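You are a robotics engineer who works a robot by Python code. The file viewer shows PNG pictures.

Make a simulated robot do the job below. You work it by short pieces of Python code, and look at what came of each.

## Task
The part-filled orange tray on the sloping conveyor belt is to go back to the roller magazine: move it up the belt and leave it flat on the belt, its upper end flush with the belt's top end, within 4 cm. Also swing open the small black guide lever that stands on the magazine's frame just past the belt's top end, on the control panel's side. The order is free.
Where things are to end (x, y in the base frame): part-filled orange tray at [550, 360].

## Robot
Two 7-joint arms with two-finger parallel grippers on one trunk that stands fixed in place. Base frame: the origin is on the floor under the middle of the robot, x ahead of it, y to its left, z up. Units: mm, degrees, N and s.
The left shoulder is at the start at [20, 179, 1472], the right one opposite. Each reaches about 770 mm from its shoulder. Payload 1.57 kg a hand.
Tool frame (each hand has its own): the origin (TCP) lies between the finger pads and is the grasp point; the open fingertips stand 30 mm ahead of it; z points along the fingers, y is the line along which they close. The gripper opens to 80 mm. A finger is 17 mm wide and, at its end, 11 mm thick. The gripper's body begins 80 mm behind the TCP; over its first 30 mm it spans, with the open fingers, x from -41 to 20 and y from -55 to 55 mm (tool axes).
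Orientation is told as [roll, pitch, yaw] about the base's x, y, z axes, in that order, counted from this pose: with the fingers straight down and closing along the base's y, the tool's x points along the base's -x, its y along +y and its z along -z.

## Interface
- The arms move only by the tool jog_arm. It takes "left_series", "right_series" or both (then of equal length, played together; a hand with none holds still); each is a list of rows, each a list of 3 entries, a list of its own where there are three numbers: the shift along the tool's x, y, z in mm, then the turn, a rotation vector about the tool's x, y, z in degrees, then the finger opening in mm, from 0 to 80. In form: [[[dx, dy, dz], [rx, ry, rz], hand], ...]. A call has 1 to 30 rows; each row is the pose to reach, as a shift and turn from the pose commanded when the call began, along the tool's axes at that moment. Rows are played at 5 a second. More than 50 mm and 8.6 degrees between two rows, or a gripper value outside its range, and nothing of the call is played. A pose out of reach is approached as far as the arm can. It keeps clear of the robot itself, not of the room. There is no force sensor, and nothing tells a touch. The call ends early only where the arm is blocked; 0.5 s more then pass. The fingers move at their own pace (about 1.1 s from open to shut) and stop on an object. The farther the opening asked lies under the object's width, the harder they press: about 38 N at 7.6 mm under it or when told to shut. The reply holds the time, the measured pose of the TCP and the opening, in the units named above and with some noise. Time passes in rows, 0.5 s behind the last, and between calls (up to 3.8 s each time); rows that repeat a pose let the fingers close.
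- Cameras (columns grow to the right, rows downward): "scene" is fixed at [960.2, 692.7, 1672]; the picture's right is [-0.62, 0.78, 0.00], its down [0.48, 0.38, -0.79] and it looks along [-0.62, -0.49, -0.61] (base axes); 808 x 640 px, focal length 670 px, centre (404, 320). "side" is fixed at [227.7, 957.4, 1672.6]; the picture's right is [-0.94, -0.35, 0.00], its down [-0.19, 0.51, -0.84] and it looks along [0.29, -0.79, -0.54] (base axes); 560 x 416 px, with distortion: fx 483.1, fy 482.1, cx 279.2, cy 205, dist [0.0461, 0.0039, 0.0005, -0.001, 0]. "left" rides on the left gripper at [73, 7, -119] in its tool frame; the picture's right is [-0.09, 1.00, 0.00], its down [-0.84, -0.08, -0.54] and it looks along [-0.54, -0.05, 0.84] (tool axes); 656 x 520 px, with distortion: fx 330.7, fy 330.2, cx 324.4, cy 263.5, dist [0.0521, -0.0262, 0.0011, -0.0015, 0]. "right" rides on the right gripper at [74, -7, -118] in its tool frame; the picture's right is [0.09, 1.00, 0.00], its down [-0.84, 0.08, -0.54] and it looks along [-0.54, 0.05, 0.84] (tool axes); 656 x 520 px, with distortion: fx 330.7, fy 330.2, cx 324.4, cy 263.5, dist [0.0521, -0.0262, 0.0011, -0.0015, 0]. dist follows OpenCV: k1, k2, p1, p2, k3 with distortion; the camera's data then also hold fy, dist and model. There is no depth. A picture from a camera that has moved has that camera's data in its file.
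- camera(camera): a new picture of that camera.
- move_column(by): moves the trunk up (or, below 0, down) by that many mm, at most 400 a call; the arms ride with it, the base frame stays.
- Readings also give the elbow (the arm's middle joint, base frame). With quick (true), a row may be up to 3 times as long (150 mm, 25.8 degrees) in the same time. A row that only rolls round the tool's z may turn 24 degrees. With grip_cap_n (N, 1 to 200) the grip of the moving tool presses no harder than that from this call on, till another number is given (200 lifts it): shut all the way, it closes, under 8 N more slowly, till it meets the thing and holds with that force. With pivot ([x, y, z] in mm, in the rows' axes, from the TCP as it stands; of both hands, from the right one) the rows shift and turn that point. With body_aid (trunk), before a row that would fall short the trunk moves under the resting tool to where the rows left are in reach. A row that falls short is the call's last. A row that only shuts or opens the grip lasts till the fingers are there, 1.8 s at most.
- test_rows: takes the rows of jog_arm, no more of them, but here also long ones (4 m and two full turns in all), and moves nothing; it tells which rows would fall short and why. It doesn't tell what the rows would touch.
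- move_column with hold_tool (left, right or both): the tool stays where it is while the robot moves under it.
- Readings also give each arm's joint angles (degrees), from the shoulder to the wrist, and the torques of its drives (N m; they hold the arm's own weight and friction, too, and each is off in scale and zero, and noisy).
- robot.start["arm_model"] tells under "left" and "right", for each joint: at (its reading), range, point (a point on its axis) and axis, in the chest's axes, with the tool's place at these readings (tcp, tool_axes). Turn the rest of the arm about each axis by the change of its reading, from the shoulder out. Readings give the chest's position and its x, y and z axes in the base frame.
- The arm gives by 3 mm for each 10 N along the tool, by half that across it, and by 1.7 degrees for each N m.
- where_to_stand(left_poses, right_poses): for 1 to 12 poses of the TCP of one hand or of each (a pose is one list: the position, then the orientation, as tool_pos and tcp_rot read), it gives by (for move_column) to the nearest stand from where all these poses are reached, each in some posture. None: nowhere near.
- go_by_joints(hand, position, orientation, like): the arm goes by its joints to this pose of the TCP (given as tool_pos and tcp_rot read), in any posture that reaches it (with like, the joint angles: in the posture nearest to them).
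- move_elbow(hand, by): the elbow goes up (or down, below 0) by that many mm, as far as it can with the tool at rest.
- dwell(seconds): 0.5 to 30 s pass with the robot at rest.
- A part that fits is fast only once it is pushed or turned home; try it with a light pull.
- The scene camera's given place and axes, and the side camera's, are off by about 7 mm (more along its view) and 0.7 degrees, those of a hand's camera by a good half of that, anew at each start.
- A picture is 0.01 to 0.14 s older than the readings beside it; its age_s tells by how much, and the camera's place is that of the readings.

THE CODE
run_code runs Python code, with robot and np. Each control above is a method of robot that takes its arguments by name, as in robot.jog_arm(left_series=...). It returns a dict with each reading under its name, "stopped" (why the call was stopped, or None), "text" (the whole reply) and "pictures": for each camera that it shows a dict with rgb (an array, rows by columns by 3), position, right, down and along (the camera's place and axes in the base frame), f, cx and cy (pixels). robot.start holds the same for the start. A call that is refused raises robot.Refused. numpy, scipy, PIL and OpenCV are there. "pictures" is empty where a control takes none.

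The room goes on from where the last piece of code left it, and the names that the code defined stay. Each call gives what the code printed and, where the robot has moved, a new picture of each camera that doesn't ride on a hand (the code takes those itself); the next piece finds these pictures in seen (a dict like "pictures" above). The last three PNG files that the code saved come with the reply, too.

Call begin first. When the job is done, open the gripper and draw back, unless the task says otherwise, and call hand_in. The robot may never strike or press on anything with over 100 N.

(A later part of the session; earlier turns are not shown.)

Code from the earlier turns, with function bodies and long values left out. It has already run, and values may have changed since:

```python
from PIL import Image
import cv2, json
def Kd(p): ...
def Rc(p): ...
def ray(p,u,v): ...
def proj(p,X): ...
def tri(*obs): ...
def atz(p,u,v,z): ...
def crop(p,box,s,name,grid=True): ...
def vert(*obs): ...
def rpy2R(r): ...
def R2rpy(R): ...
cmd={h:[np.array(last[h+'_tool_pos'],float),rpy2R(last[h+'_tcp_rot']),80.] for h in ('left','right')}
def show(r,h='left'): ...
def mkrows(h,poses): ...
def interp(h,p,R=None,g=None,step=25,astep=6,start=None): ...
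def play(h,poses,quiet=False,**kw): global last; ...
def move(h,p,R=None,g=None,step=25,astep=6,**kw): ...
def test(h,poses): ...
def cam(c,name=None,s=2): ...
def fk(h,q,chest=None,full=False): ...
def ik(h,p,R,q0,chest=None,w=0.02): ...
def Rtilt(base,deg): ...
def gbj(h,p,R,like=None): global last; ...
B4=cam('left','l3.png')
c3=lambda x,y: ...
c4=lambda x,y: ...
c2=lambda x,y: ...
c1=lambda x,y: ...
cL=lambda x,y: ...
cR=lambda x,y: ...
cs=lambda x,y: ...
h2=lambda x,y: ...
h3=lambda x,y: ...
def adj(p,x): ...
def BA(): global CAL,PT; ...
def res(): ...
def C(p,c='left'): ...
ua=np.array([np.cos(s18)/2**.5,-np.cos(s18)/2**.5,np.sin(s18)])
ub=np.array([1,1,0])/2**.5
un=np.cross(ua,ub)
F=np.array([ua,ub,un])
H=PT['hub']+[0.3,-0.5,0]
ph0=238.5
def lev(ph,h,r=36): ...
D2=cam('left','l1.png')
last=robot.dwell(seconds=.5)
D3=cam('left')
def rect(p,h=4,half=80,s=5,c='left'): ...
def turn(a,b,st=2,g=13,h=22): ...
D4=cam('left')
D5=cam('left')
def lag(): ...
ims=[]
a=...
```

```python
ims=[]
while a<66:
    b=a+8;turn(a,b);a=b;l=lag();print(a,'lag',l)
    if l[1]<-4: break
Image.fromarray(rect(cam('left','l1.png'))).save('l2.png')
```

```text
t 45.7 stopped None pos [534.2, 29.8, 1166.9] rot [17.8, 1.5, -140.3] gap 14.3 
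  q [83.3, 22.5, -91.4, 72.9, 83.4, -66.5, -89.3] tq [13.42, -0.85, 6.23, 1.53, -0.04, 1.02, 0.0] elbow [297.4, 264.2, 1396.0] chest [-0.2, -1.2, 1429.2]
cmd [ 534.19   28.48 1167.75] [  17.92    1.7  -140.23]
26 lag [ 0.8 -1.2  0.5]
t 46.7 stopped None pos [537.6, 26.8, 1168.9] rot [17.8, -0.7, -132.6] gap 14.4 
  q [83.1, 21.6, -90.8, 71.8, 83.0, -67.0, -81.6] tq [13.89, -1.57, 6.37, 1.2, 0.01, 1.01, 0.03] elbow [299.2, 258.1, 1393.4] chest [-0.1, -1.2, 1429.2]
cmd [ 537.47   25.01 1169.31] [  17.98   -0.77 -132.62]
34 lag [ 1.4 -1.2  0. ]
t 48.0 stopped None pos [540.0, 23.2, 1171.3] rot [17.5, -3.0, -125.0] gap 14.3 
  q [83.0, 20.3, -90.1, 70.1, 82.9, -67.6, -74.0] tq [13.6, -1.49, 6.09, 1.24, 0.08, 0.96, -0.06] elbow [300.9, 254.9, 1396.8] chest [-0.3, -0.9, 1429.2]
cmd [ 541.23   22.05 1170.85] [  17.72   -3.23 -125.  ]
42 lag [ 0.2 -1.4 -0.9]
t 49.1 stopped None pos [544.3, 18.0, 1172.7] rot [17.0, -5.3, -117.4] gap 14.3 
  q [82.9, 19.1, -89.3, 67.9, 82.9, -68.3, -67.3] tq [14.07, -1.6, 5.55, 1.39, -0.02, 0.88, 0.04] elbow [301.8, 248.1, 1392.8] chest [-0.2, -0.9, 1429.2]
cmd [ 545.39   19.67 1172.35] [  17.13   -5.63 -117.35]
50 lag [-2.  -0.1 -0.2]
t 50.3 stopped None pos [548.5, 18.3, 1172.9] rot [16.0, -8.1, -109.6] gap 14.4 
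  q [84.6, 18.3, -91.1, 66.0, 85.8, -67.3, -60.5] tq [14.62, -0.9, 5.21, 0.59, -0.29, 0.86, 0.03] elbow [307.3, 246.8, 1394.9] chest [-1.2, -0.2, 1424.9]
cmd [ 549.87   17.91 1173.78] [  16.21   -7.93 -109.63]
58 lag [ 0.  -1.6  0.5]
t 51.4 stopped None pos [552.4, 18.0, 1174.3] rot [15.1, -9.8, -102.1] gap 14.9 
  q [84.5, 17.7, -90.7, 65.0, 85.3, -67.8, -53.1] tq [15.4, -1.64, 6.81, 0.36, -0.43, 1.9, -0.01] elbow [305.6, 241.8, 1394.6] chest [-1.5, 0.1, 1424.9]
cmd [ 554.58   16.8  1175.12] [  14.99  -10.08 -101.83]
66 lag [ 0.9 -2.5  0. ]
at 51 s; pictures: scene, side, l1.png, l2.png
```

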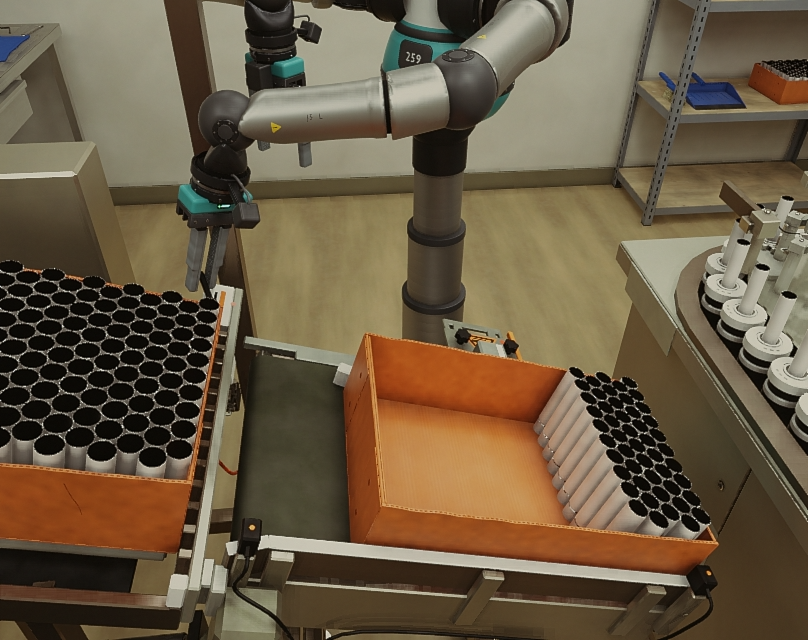

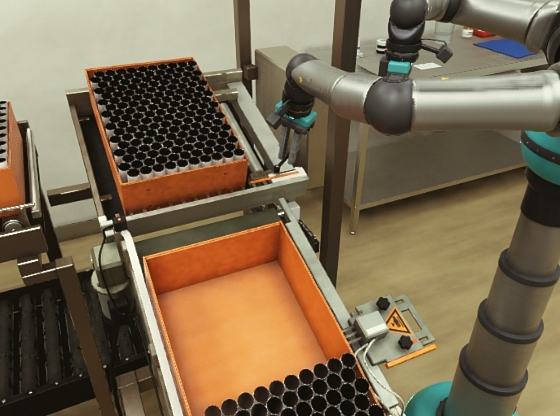

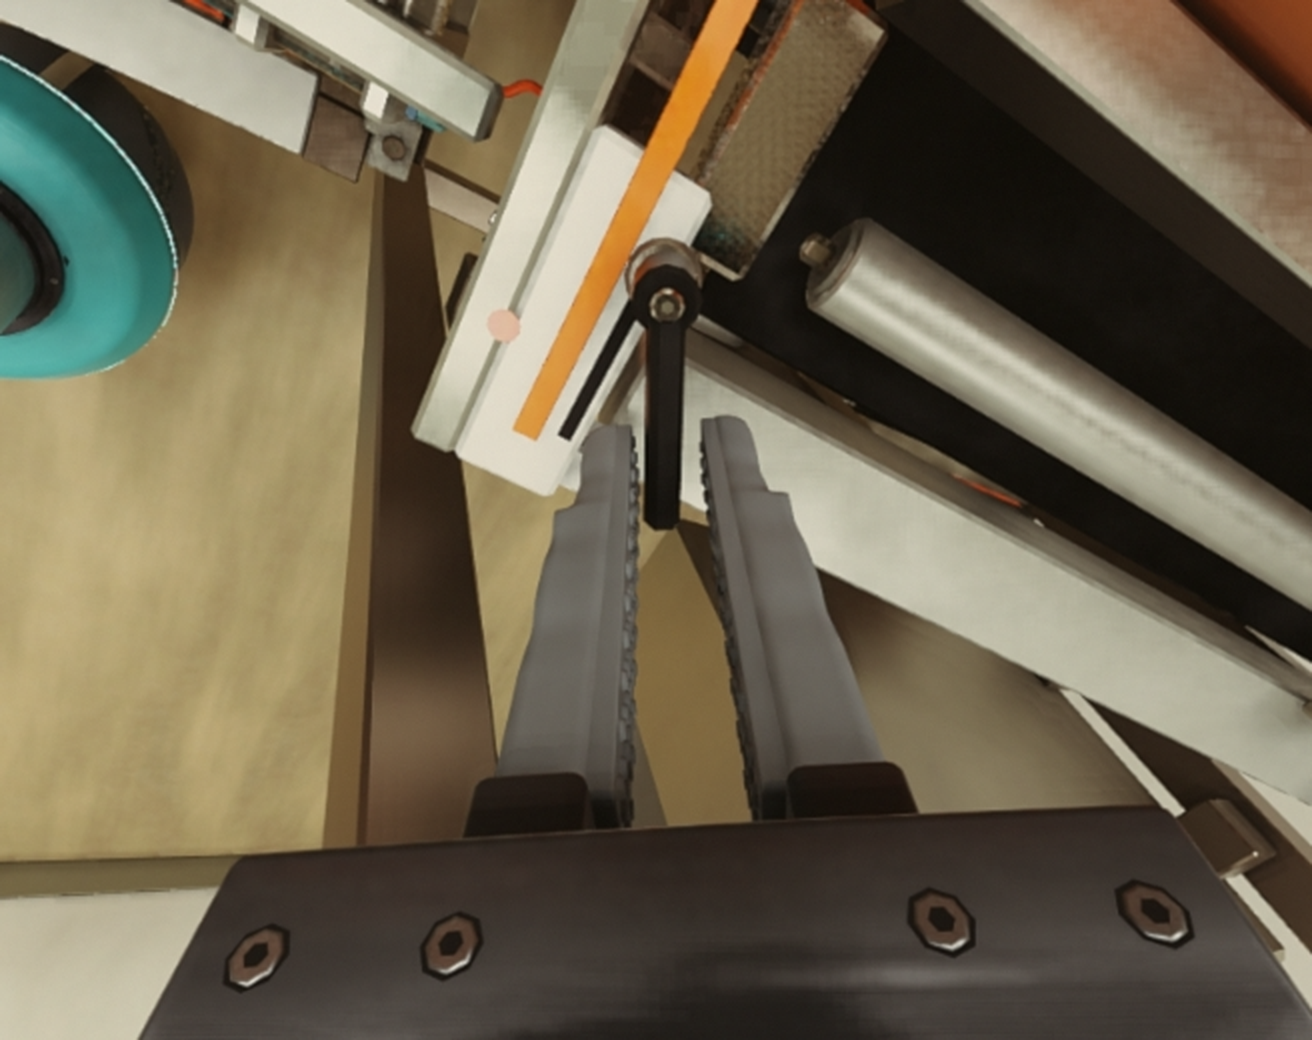

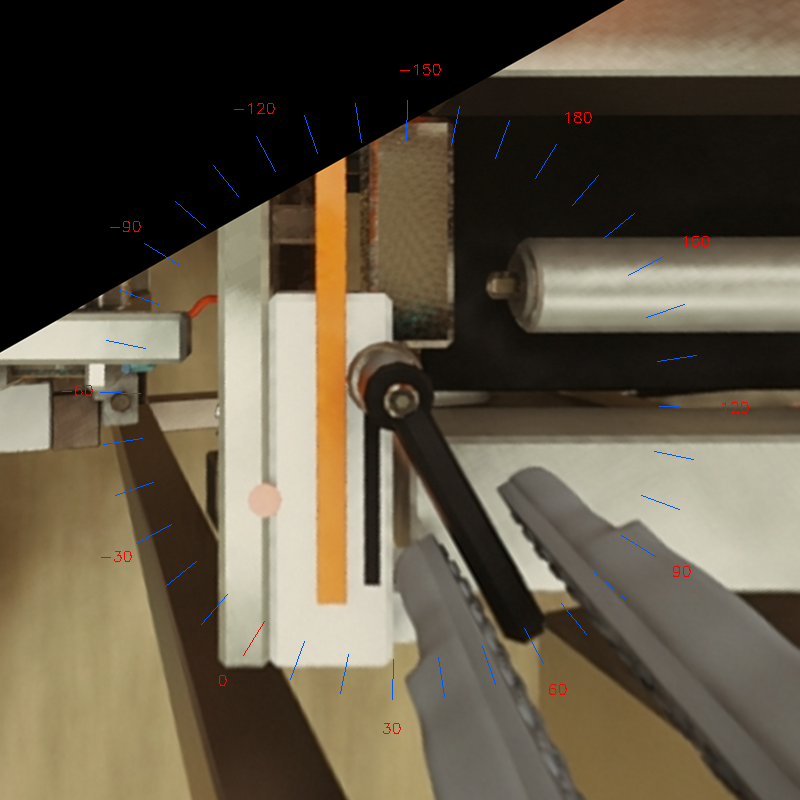

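```python
ims=[]
for b in (69,72):
    turn(a,b);a=b;l=lag();print(a,'lag',l);ims.append(rect(cam('left')))
Image.fromarray(np.hstack(ims)).save('l2.png')
```

```text
t 52.3 stopped None pos [552.5, 18.4, 1174.2] rot [13.7, -10.6, -99.2] gap 14.9 
  q [84.3, 17.0, -90.3, 63.5, 85.8, -68.7, -51.1] tq [17.0, -1.47, 7.88, 0.7, -0.65, 2.85, 0.04] elbow [301.3, 237.8, 1392.4] chest [-2.0, 1.1, 1424.1]
cmd [ 556.39   16.56 1175.59] [ 14.45 -10.84 -98.88]
69 lag [ 1.5 -4.3  0.1]
t 52.9 stopped None pos [552.0, 17.7, 1173.9] rot [12.7, -11.2, -96.2] gap 15.5 
  q [84.2, 16.8, -90.1, 62.8, 86.0, -69.0, -48.6] tq [17.66, -2.09, 8.21, -0.18, -0.94, 3.27, 0.14] elbow [305.9, 235.0, 1395.1] chest [-2.5, 1.4, 1424.1]
cmd [ 558.21   16.42 1176.04] [ 13.88 -11.58 -95.91]
72 lag [ 1.1 -6.6  0.4]
at 53 s; pictures: scene, side, l2.png
```

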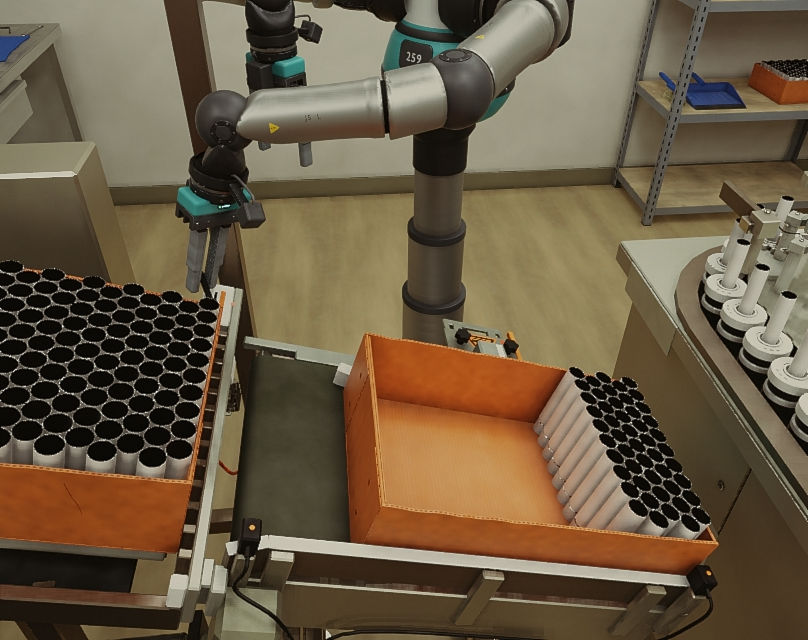

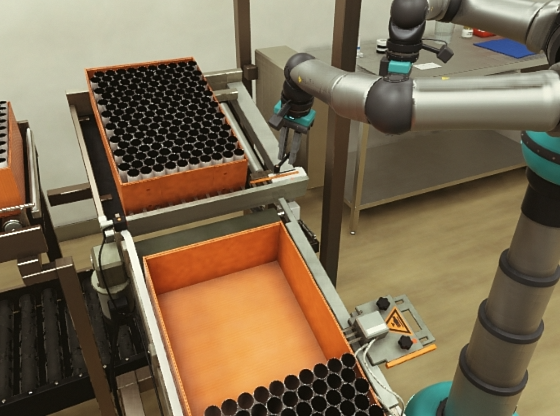

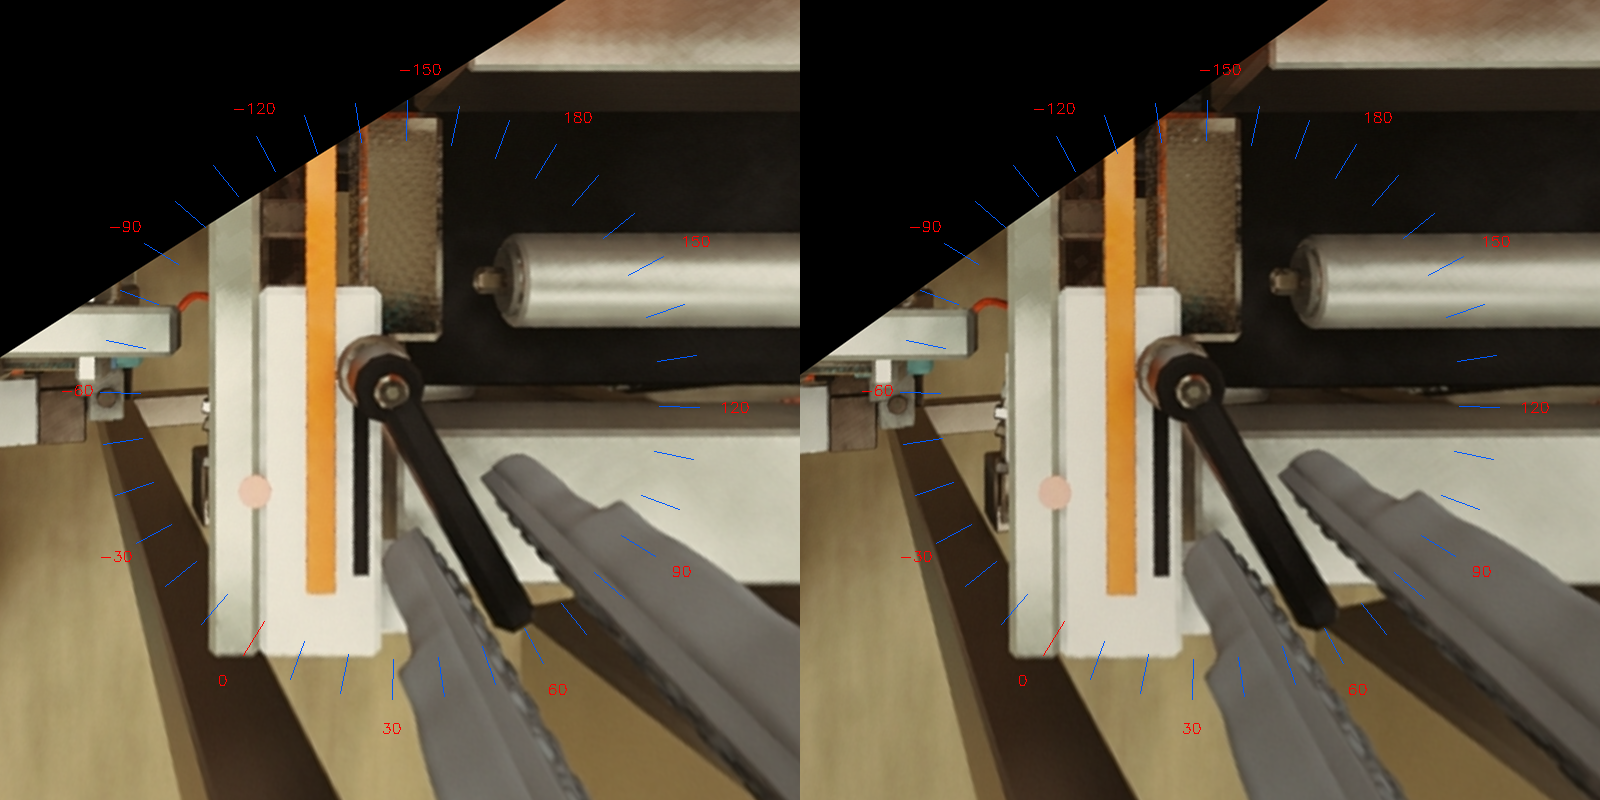

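```python
turn(72,62)
move('left',*lev(ph0+62,22),g=26)
move('left',*lev(ph0+62,100),step=10)
robot.dwell(seconds=1)
D6=cam('left','l1.png');Image.fromarray(rect(D6)).save('l2.png')
```

```text
t 54.1 stopped None pos [550.9, 17.6, 1173.8] rot [15.6, -9.0, -105.7] gap 14.4 
  q [84.1, 17.7, -90.0, 65.0, 84.9, -68.2, -56.8] tq [14.65, -0.95, 5.16, 1.19, -0.26, 0.79, -0.07] elbow [304.9, 238.5, 1396.5] chest [-0.4, 0.1, 1423.5]
cmd [ 552.2    17.27 1174.47] [  15.64   -9.02 -105.74]
t 54.8 stopped None pos [552.9, 16.6, 1174.1] rot [15.9, -9.2, -105.8] gap 26.0 
  q [84.1, 17.9, -90.0, 65.4, 84.7, -67.8, -56.7] tq [12.98, 0.13, 4.6, 1.46, 0.05, 0.38, -0.02] elbow [304.1, 244.1, 1392.9] chest [-0.1, -0.2, 1423.5]
t 56.9 stopped None pos [534.4, 33.7, 1248.3] rot [15.9, -9.2, -105.8] gap 26.0 
  q [91.5, 24.0, -87.8, 75.1, 88.6, -74.9, -53.1] tq [12.86, -0.7, 5.47, 0.67, 0.1, 0.28, -0.08] elbow [298.1, 274.3, 1434.6] chest [0.7, 0.3, 1425.5]
at 58 s; pictures: scene, side, l1.png, l2.png
```

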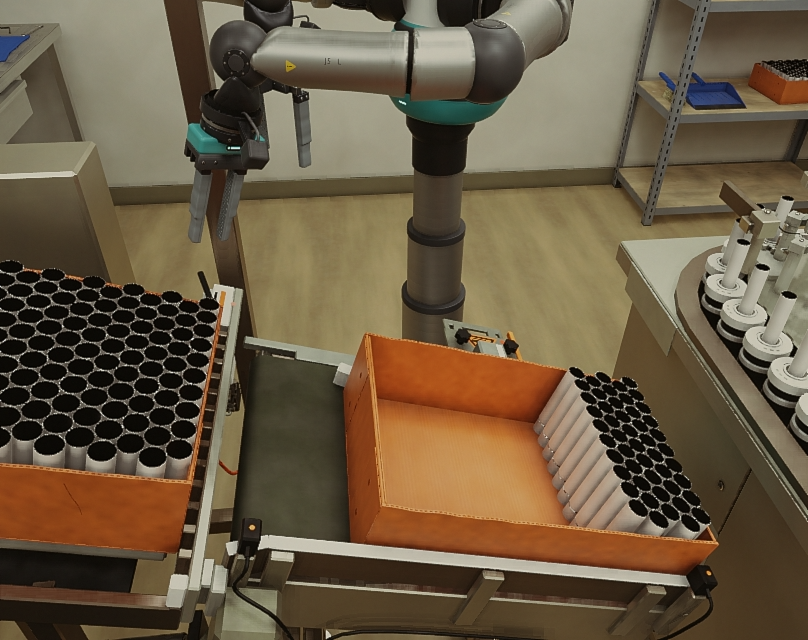

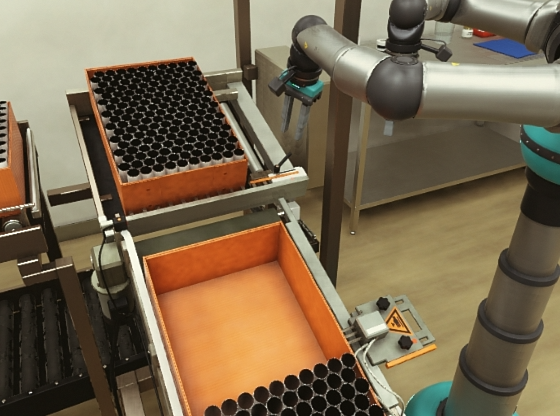

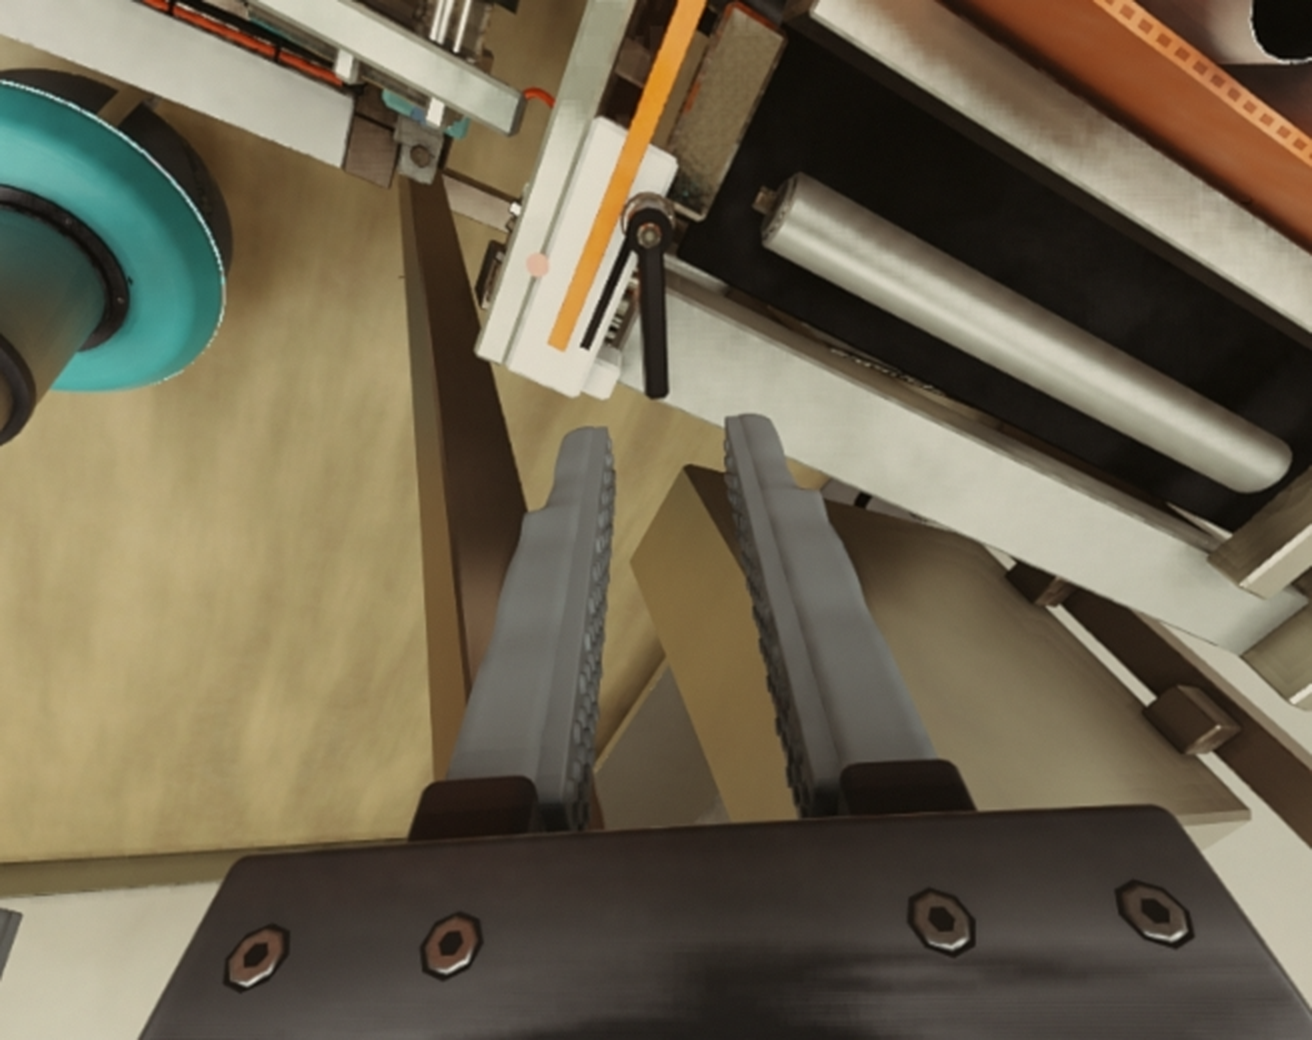

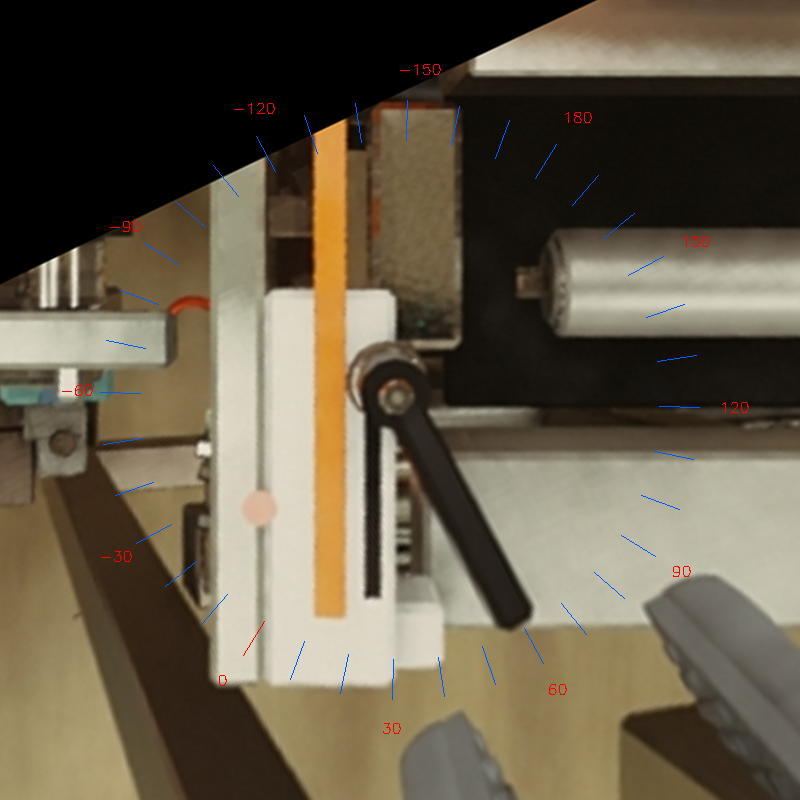

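```python
def W(a_,b_,h_): return H+a_*ua+b_*ub+h_*un
t=np.radians(24)
z=-un*np.cos(t)+ub*np.sin(t);y=ua;x=np.cross(y,z);RT=np.array([x,y,z]).T;print(R2rpy(RT),F@x)
p1=interp('left',W(-120,60,150),None,40)
p2=interp('left',W(-194,214-70*np.tan(t),110),RT,40,start=p1[-1])
p3=interp('left',W(-194,214,40),RT,40,step=50,start=p2[-1])
p4=interp('left',W(-66,214,40),RT,40,step=45,start=p3[-1])
print(len(p1+p2+p3+p4));test('left',p1+p2+p3+p4)
play('left',p1+p2)
robot.dwell(seconds=1)
E1=cam('left','l1.png')
print(proj(C(E1),[PT['ntop'],PT['ftop'],PT['nbot']])*2+.5)
```

```text
[  19.58   22.76 -127.17] [-0.    0.91  0.41]
19
every row is in reach
t 61.1 stopped None pos [540.4, 330.8, 1192.2] rot [19.5, 22.6, -127.3] gap 40.2 
  q [83.7, 59.3, -91.6, 87.8, 66.3, -60.8, -95.9] tq [9.92, 0.45, 5.8, 0.69, -0.15, 0.5, -0.09] elbow [190.9, 413.4, 1410.7] chest [-0.1, 0.8, 1430.6]
[[ 701.49  802.34]
 [ 626.62 -168.57]
 [ 696.07  680.53]]
at 62 s; pictures: scene, side, l1.png
```

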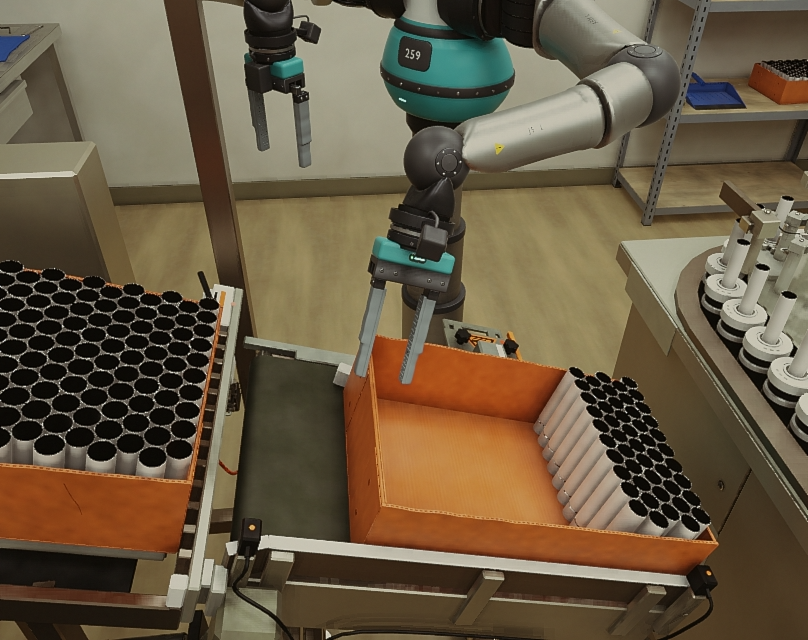

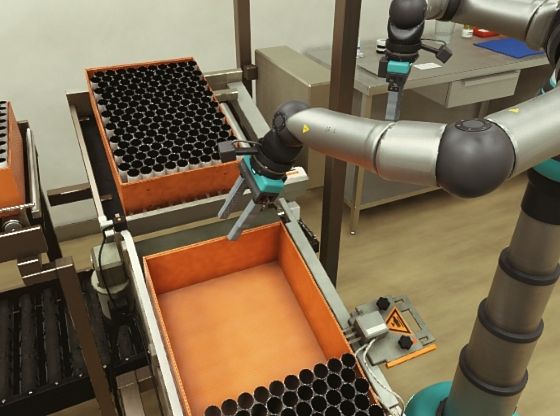

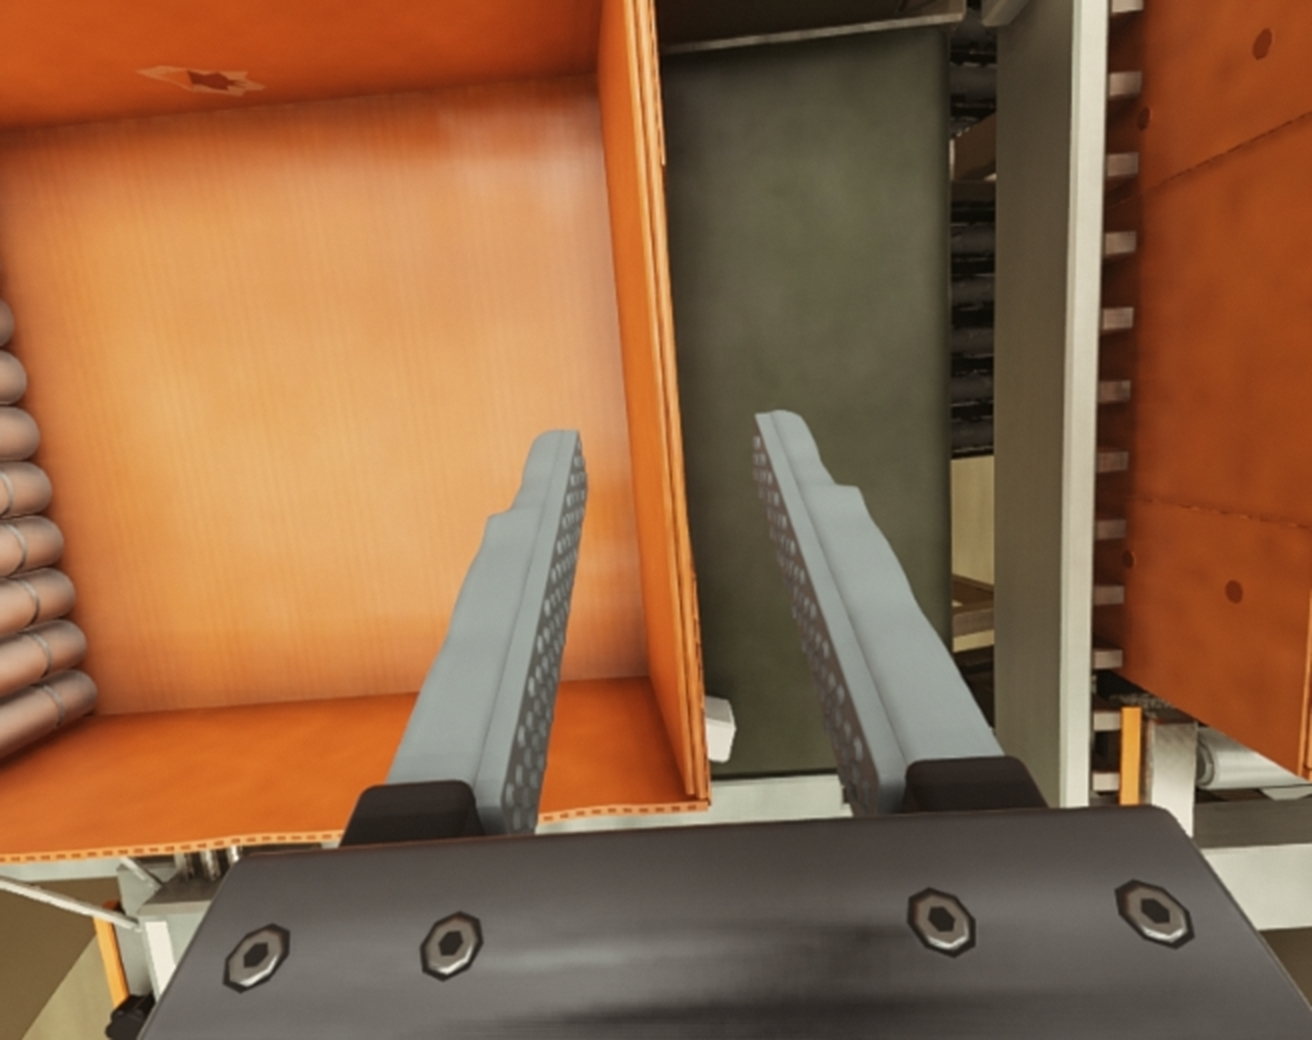

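```python
def ath(p,u,v,h):
    o,r=ray(p,u,v);o=F@(o-H);r=F@r;return (o+r*(h-o[2])/r[2]).round(1)
for h_ in (-41,-50,-58):
    print(h_,'E1',ath(C(E1),950/2,300/2,h_),'D2',ath(C(D2),430/2,265/2,h_),'B4',ath(C(B4),900/2,400/2,h_))
print('wall',ath(C(E1),656/2,300/2,56.5),ath(C(E1),675/2,300/2,56.5))
move('left',W(-192,214,40),RT,40,step=10)
move('left',W(-192,214,40),RT,16,grip_cap_n=28)
move('left',W(-192,214,40),RT,0)
last=robot.dwell(seconds=.8);show(last);print(F@(last['left_tool_pos']-H))
E2=cam('left','l1.png')
```

```text
-41 E1 [-73.2 240.5 -41. ] D2 [-60.1  33.5 -41. ] B4 [-67.2 103.  -41. ]
-50 E1 [-69.5 241.7 -50. ] D2 [-63.4  33.6 -50. ] B4 [-67.9 107.6 -50. ]
-58 E1 [-66.3 242.8 -58. ] D2 [-66.3  33.7 -58. ] B4 [-68.5 111.7 -58. ]
wall [-192.8  234.8   56.5] [-187.5  234.3   56.5]
t 64.1 stopped None pos [581.6, 334.7, 1126.6] rot [19.5, 22.5, -127.2] gap 40.2 
  q [76.3, 49.1, -91.7, 68.9, 67.2, -51.1, -102.1] tq [11.43, 1.84, 4.92, 1.23, -0.28, 0.45, 0.01] elbow [225.3, 380.1, 1379.8] chest [0.0, 0.8, 1430.6]
t 65.1 stopped None pos [577.6, 336.7, 1126.3] rot [19.5, 22.9, -127.0] gap 16.7 
  q [76.2, 49.7, -91.9, 69.8, 66.4, -51.0, -101.2] tq [12.37, -0.27, 6.11, 1.71, -0.03, 1.22, 0.01] elbow [224.9, 379.9, 1378.4] chest [-0.2, 1.1, 1430.6]
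t 66.3 stopped None pos [577.7, 336.9, 1126.2] rot [18.9, 23.0, -127.4] gap 12.2 
  q [76.3, 49.3, -91.9, 69.3, 66.5, -51.5, -101.6] tq [12.85, -0.44, 6.18, 1.74, 0.06, 1.35, 0.12] elbow [227.5, 382.0, 1380.8] chest [-0.5, 1.2, 1430.6]
t 67.1 stopped None pos [577.8, 336.8, 1126.2] rot [18.9, 23.0, -127.4] gap 12.2 
  q [76.3, 49.3, -91.9, 69.3, 66.5, -51.5, -101.6] tq [12.91, -0.62, 6.18, 1.56, 0.13, 1.32, 0.06] elbow [227.5, 382.0, 1380.8] chest [-0.5, 1.1, 1430.6]
[-194.31  213.02   40.32]
at 67 s; pictures: scene, side, l1.png
```

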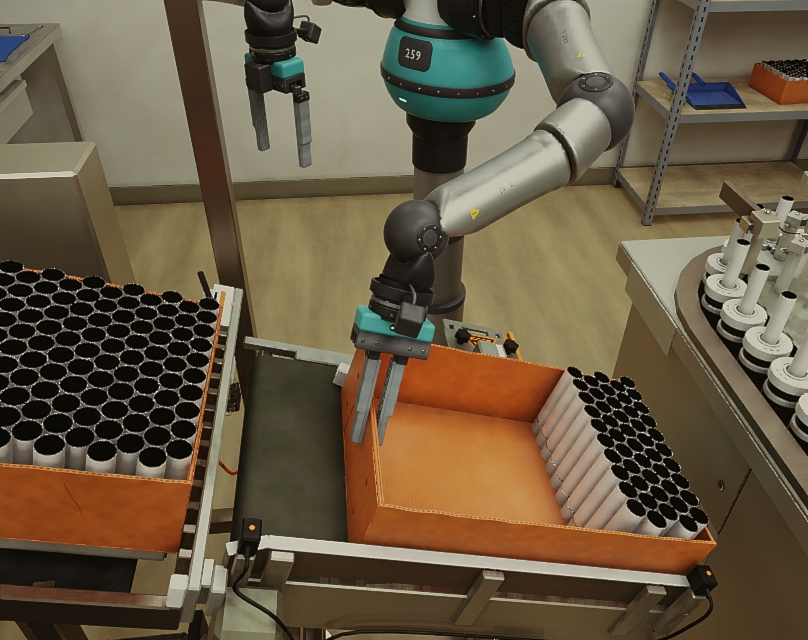

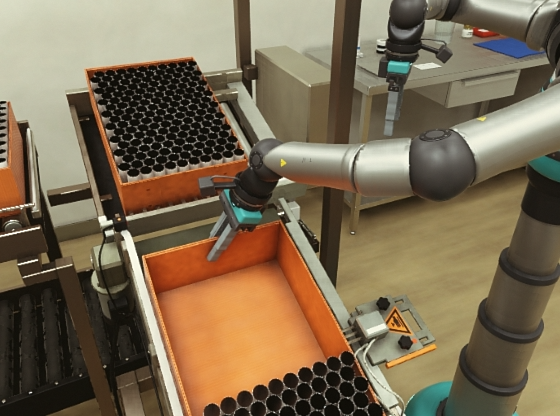

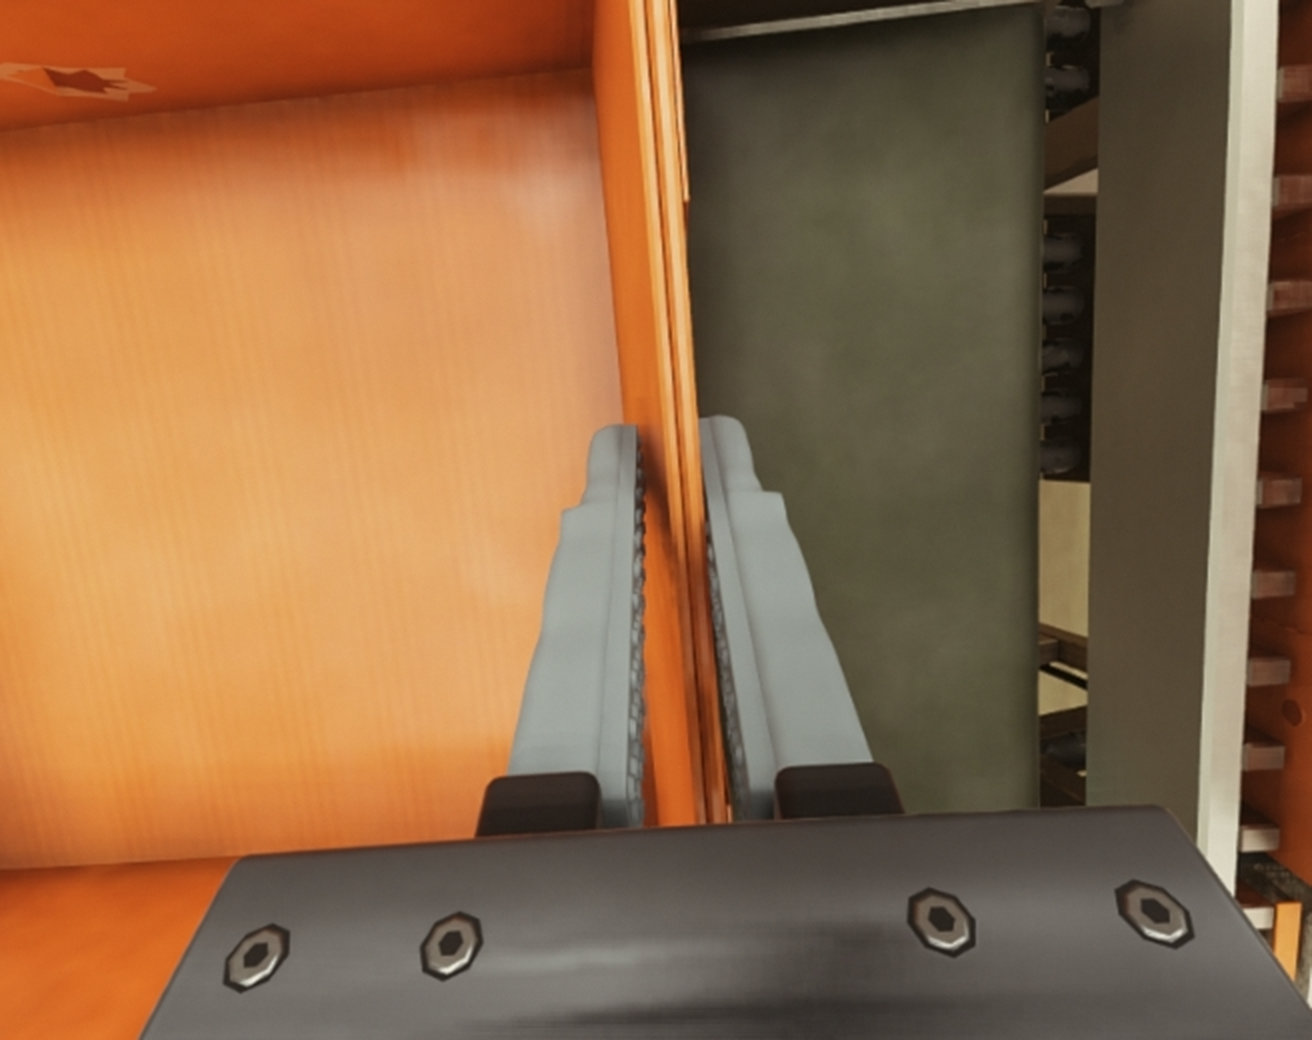

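```python
def pull(a0,a1,n):
    s=(1-np.cos(np.pi*np.arange(1,n+1)/n))/2
    play('left',[(W(a0+(a1-a0)*k,214,40.5),RT,0) for k in s]);print(F@(last['left_tool_pos']-H))
pull(-192,-172,10)
pull(-172,-130,16)
E3=cam('left','l1.png')
```

```text
t 69.2 stopped None pos [591.9, 323.1, 1132.6] rot [18.8, 23.0, -127.4] gap 12.2 
  q [77.1, 45.9, -91.4, 66.2, 66.9, -52.9, -102.0] tq [13.9, -0.56, 6.68, 1.72, 0.16, 1.52, 0.02] elbow [235.8, 370.1, 1378.0] chest [-0.2, 1.2, 1430.6]
[-173.64  213.3    40.33]
t 72.6 stopped None pos [621.2, 295.0, 1146.8] rot [18.9, 22.9, -127.4] gap 12.1 
  q [78.7, 38.1, -90.1, 57.4, 68.3, -54.9, -104.3] tq [15.11, -0.74, 6.03, 1.79, 0.03, 1.51, 0.08] elbow [259.4, 338.2, 1378.1] chest [-0.2, 1.2, 1430.6]
[-130.65  214.15   41.3 ]
at 73 s; pictures: scene, side, l1.png
```

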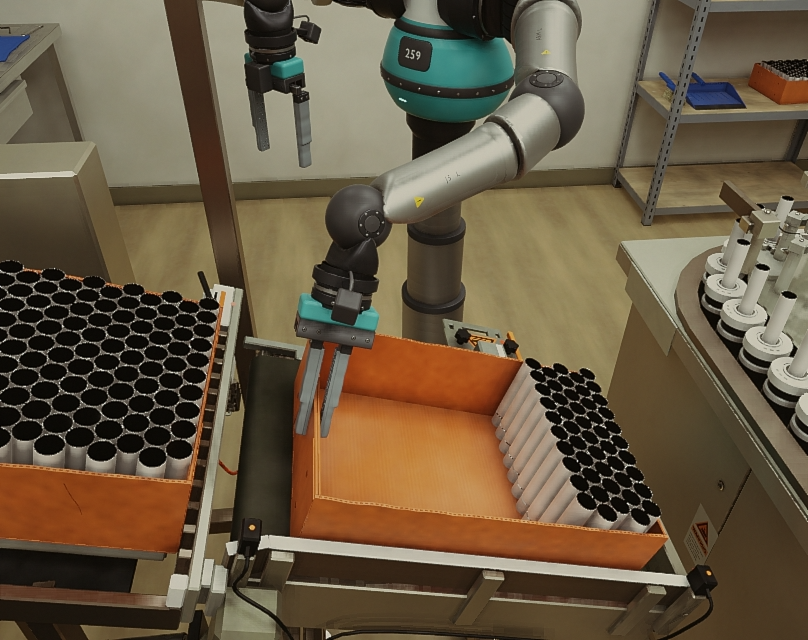

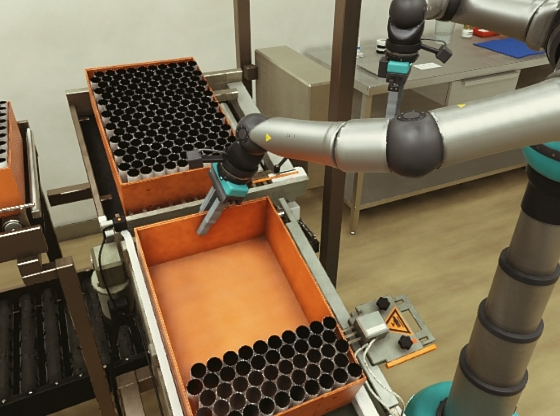

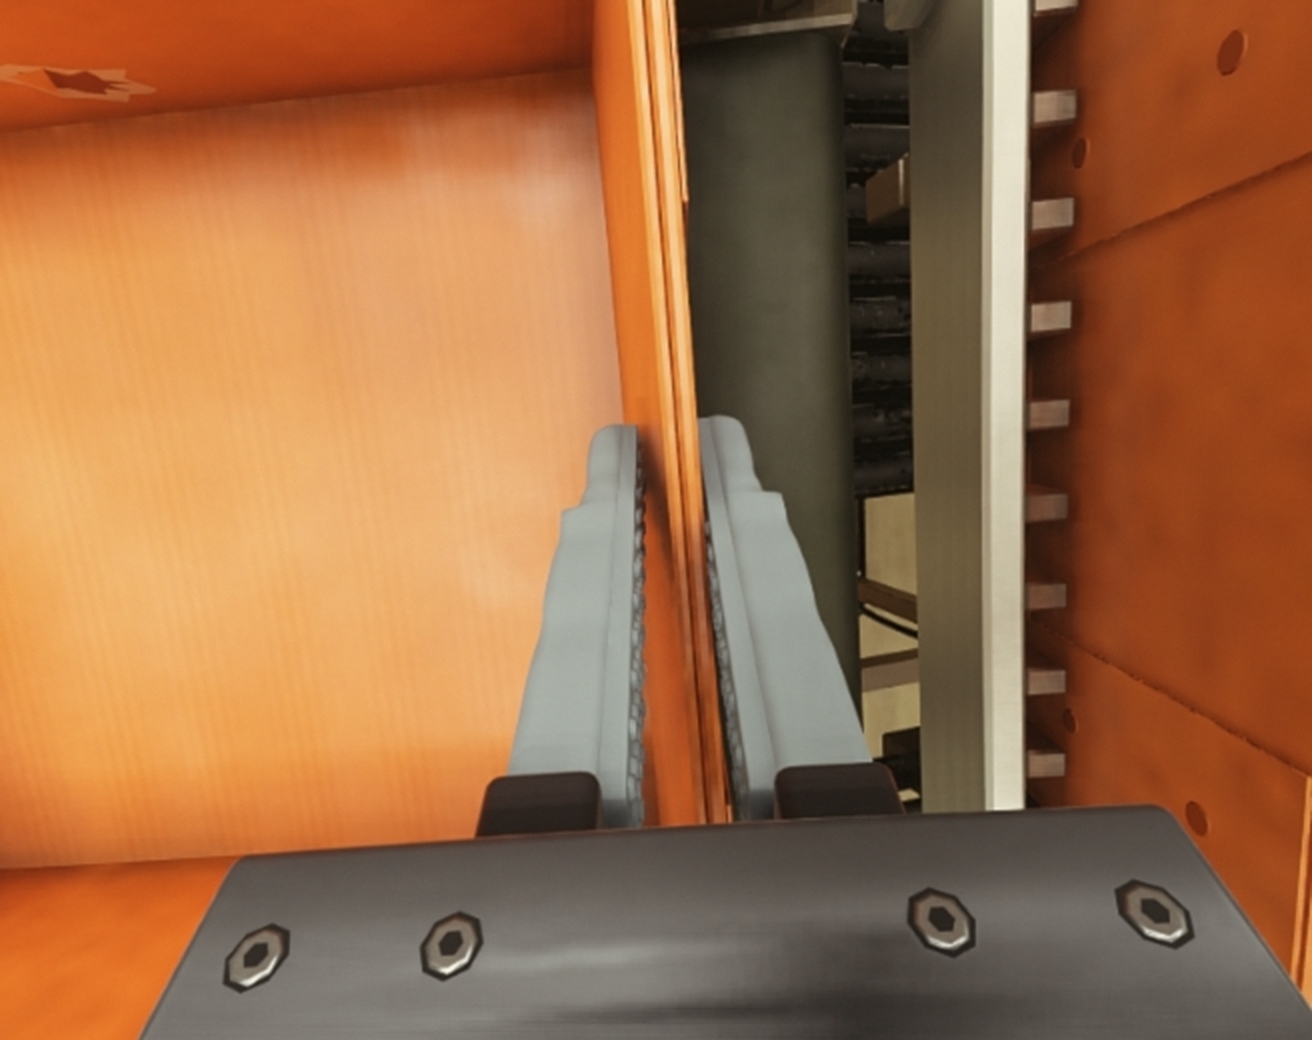

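```python
pull(-130,-74,22)
robot.dwell(seconds=.5)
E4=cam('left','l1.png')
```

```text
t 77.3 stopped None pos [657.8, 256.2, 1161.9] rot [18.8, 23.0, -127.5] gap 12.1 
  q [80.4, 24.8, -87.8, 39.3, 70.9, -56.3, -111.1] tq [16.49, -1.46, 4.62, 1.72, 0.28, 1.49, 0.05] elbow [292.4, 277.4, 1384.8] chest [-0.2, 1.2, 1430.6]
[-75.27 212.6   39.18]
at 78 s; pictures: scene, side, l1.png
```

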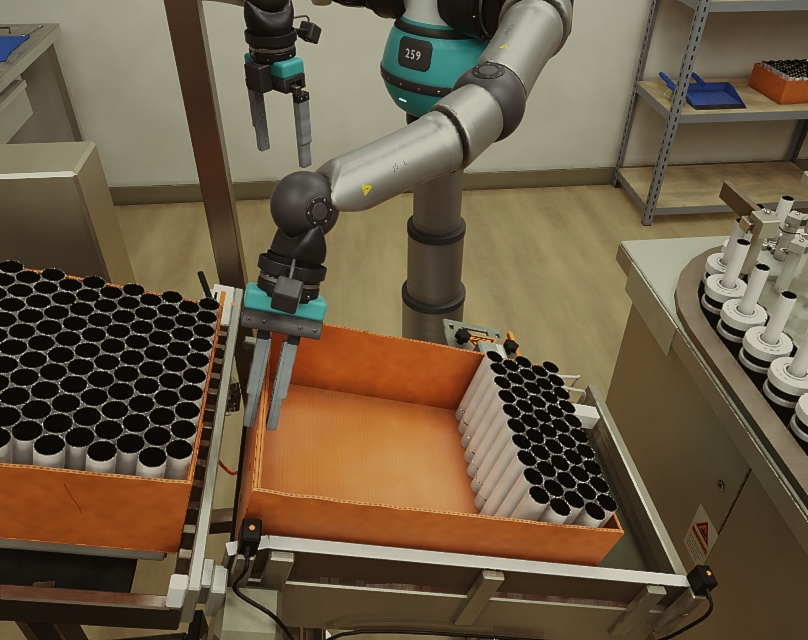

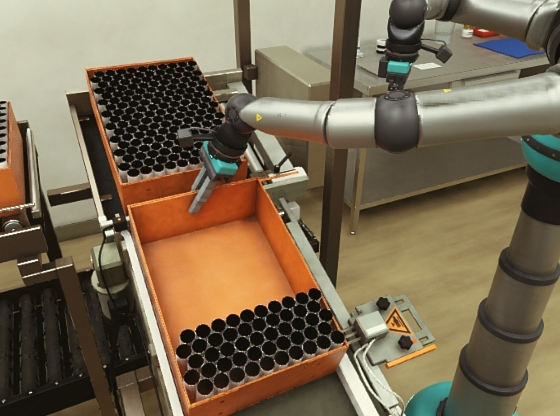

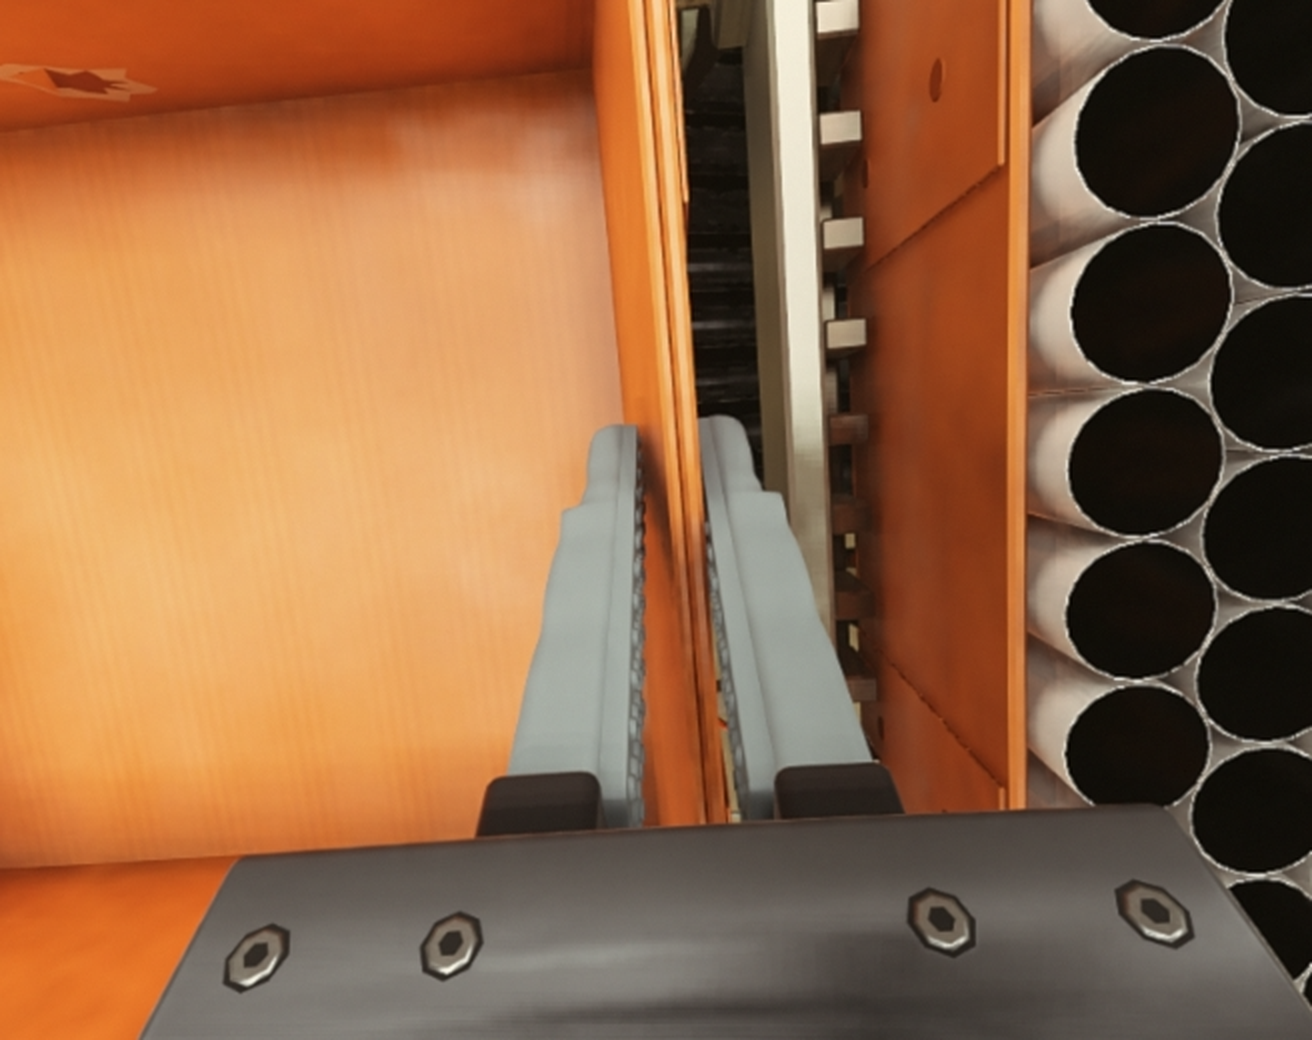

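```python
move('left',W(-75,214,40.5),RT,20)
move('left',W(-76,214,40.5),RT,32)
robot.dwell(seconds=1)
S1=cam('scene');E5=cam('left')
last=robot.dwell(seconds=6);show(last)
S2=cam('scene');E6=cam('left')
Image.fromarray(np.hstack([E5['rgb'],E6['rgb']])).save('l1.png')
def shift(p,q,box):
    g=lambda z:cv2.cvtColor(z['rgb'][box[1]:box[3],box[0]:box[2]],cv2.COLOR_RGB2GRAY).astype(np.float32)
    return np.round(cv2.phaseCorrelate(g(p),g(q))[0],2)
print('creep px',shift(S1,S2,(470,380,610,530)),shift(E5,E6,(0,0,340,120)))
```

```text
t 78.5 stopped None pos [657.2, 256.3, 1164.5] rot [19.7, 22.9, -127.1] gap 20.0 
  q [80.4, 25.6, -87.6, 40.5, 70.8, -55.9, -110.6] tq [13.71, 0.46, 3.45, 1.52, -0.1, 0.59, -0.03] elbow [290.4, 277.5, 1384.6] chest [-0.2, 1.3, 1430.6]
t 79.1 stopped None pos [657.6, 257.7, 1162.4] rot [19.8, 22.9, -127.1] gap 32.1 
  q [80.2, 25.5, -87.5, 40.1, 71.0, -55.7, -110.9] tq [14.1, -0.29, 3.23, 1.21, -0.17, 0.51, -0.02] elbow [291.5, 277.8, 1383.8] chest [0.0, 0.7, 1430.6]
t 86.1 stopped None pos [657.5, 257.5, 1162.5] rot [19.7, 22.9, -127.1] gap 32.1 
  q [80.2, 25.5, -87.5, 40.1, 70.9, -55.7, -110.9] tq [14.18, 0.28, 3.18, 1.15, -0.15, 0.51, -0.04] elbow [291.5, 277.8, 1383.8] chest [-0.1, 0.8, 1430.6]
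creep px [-0.  0.] [0.18 0.  ]
at 86 s; pictures: scene, side, l1.png
```

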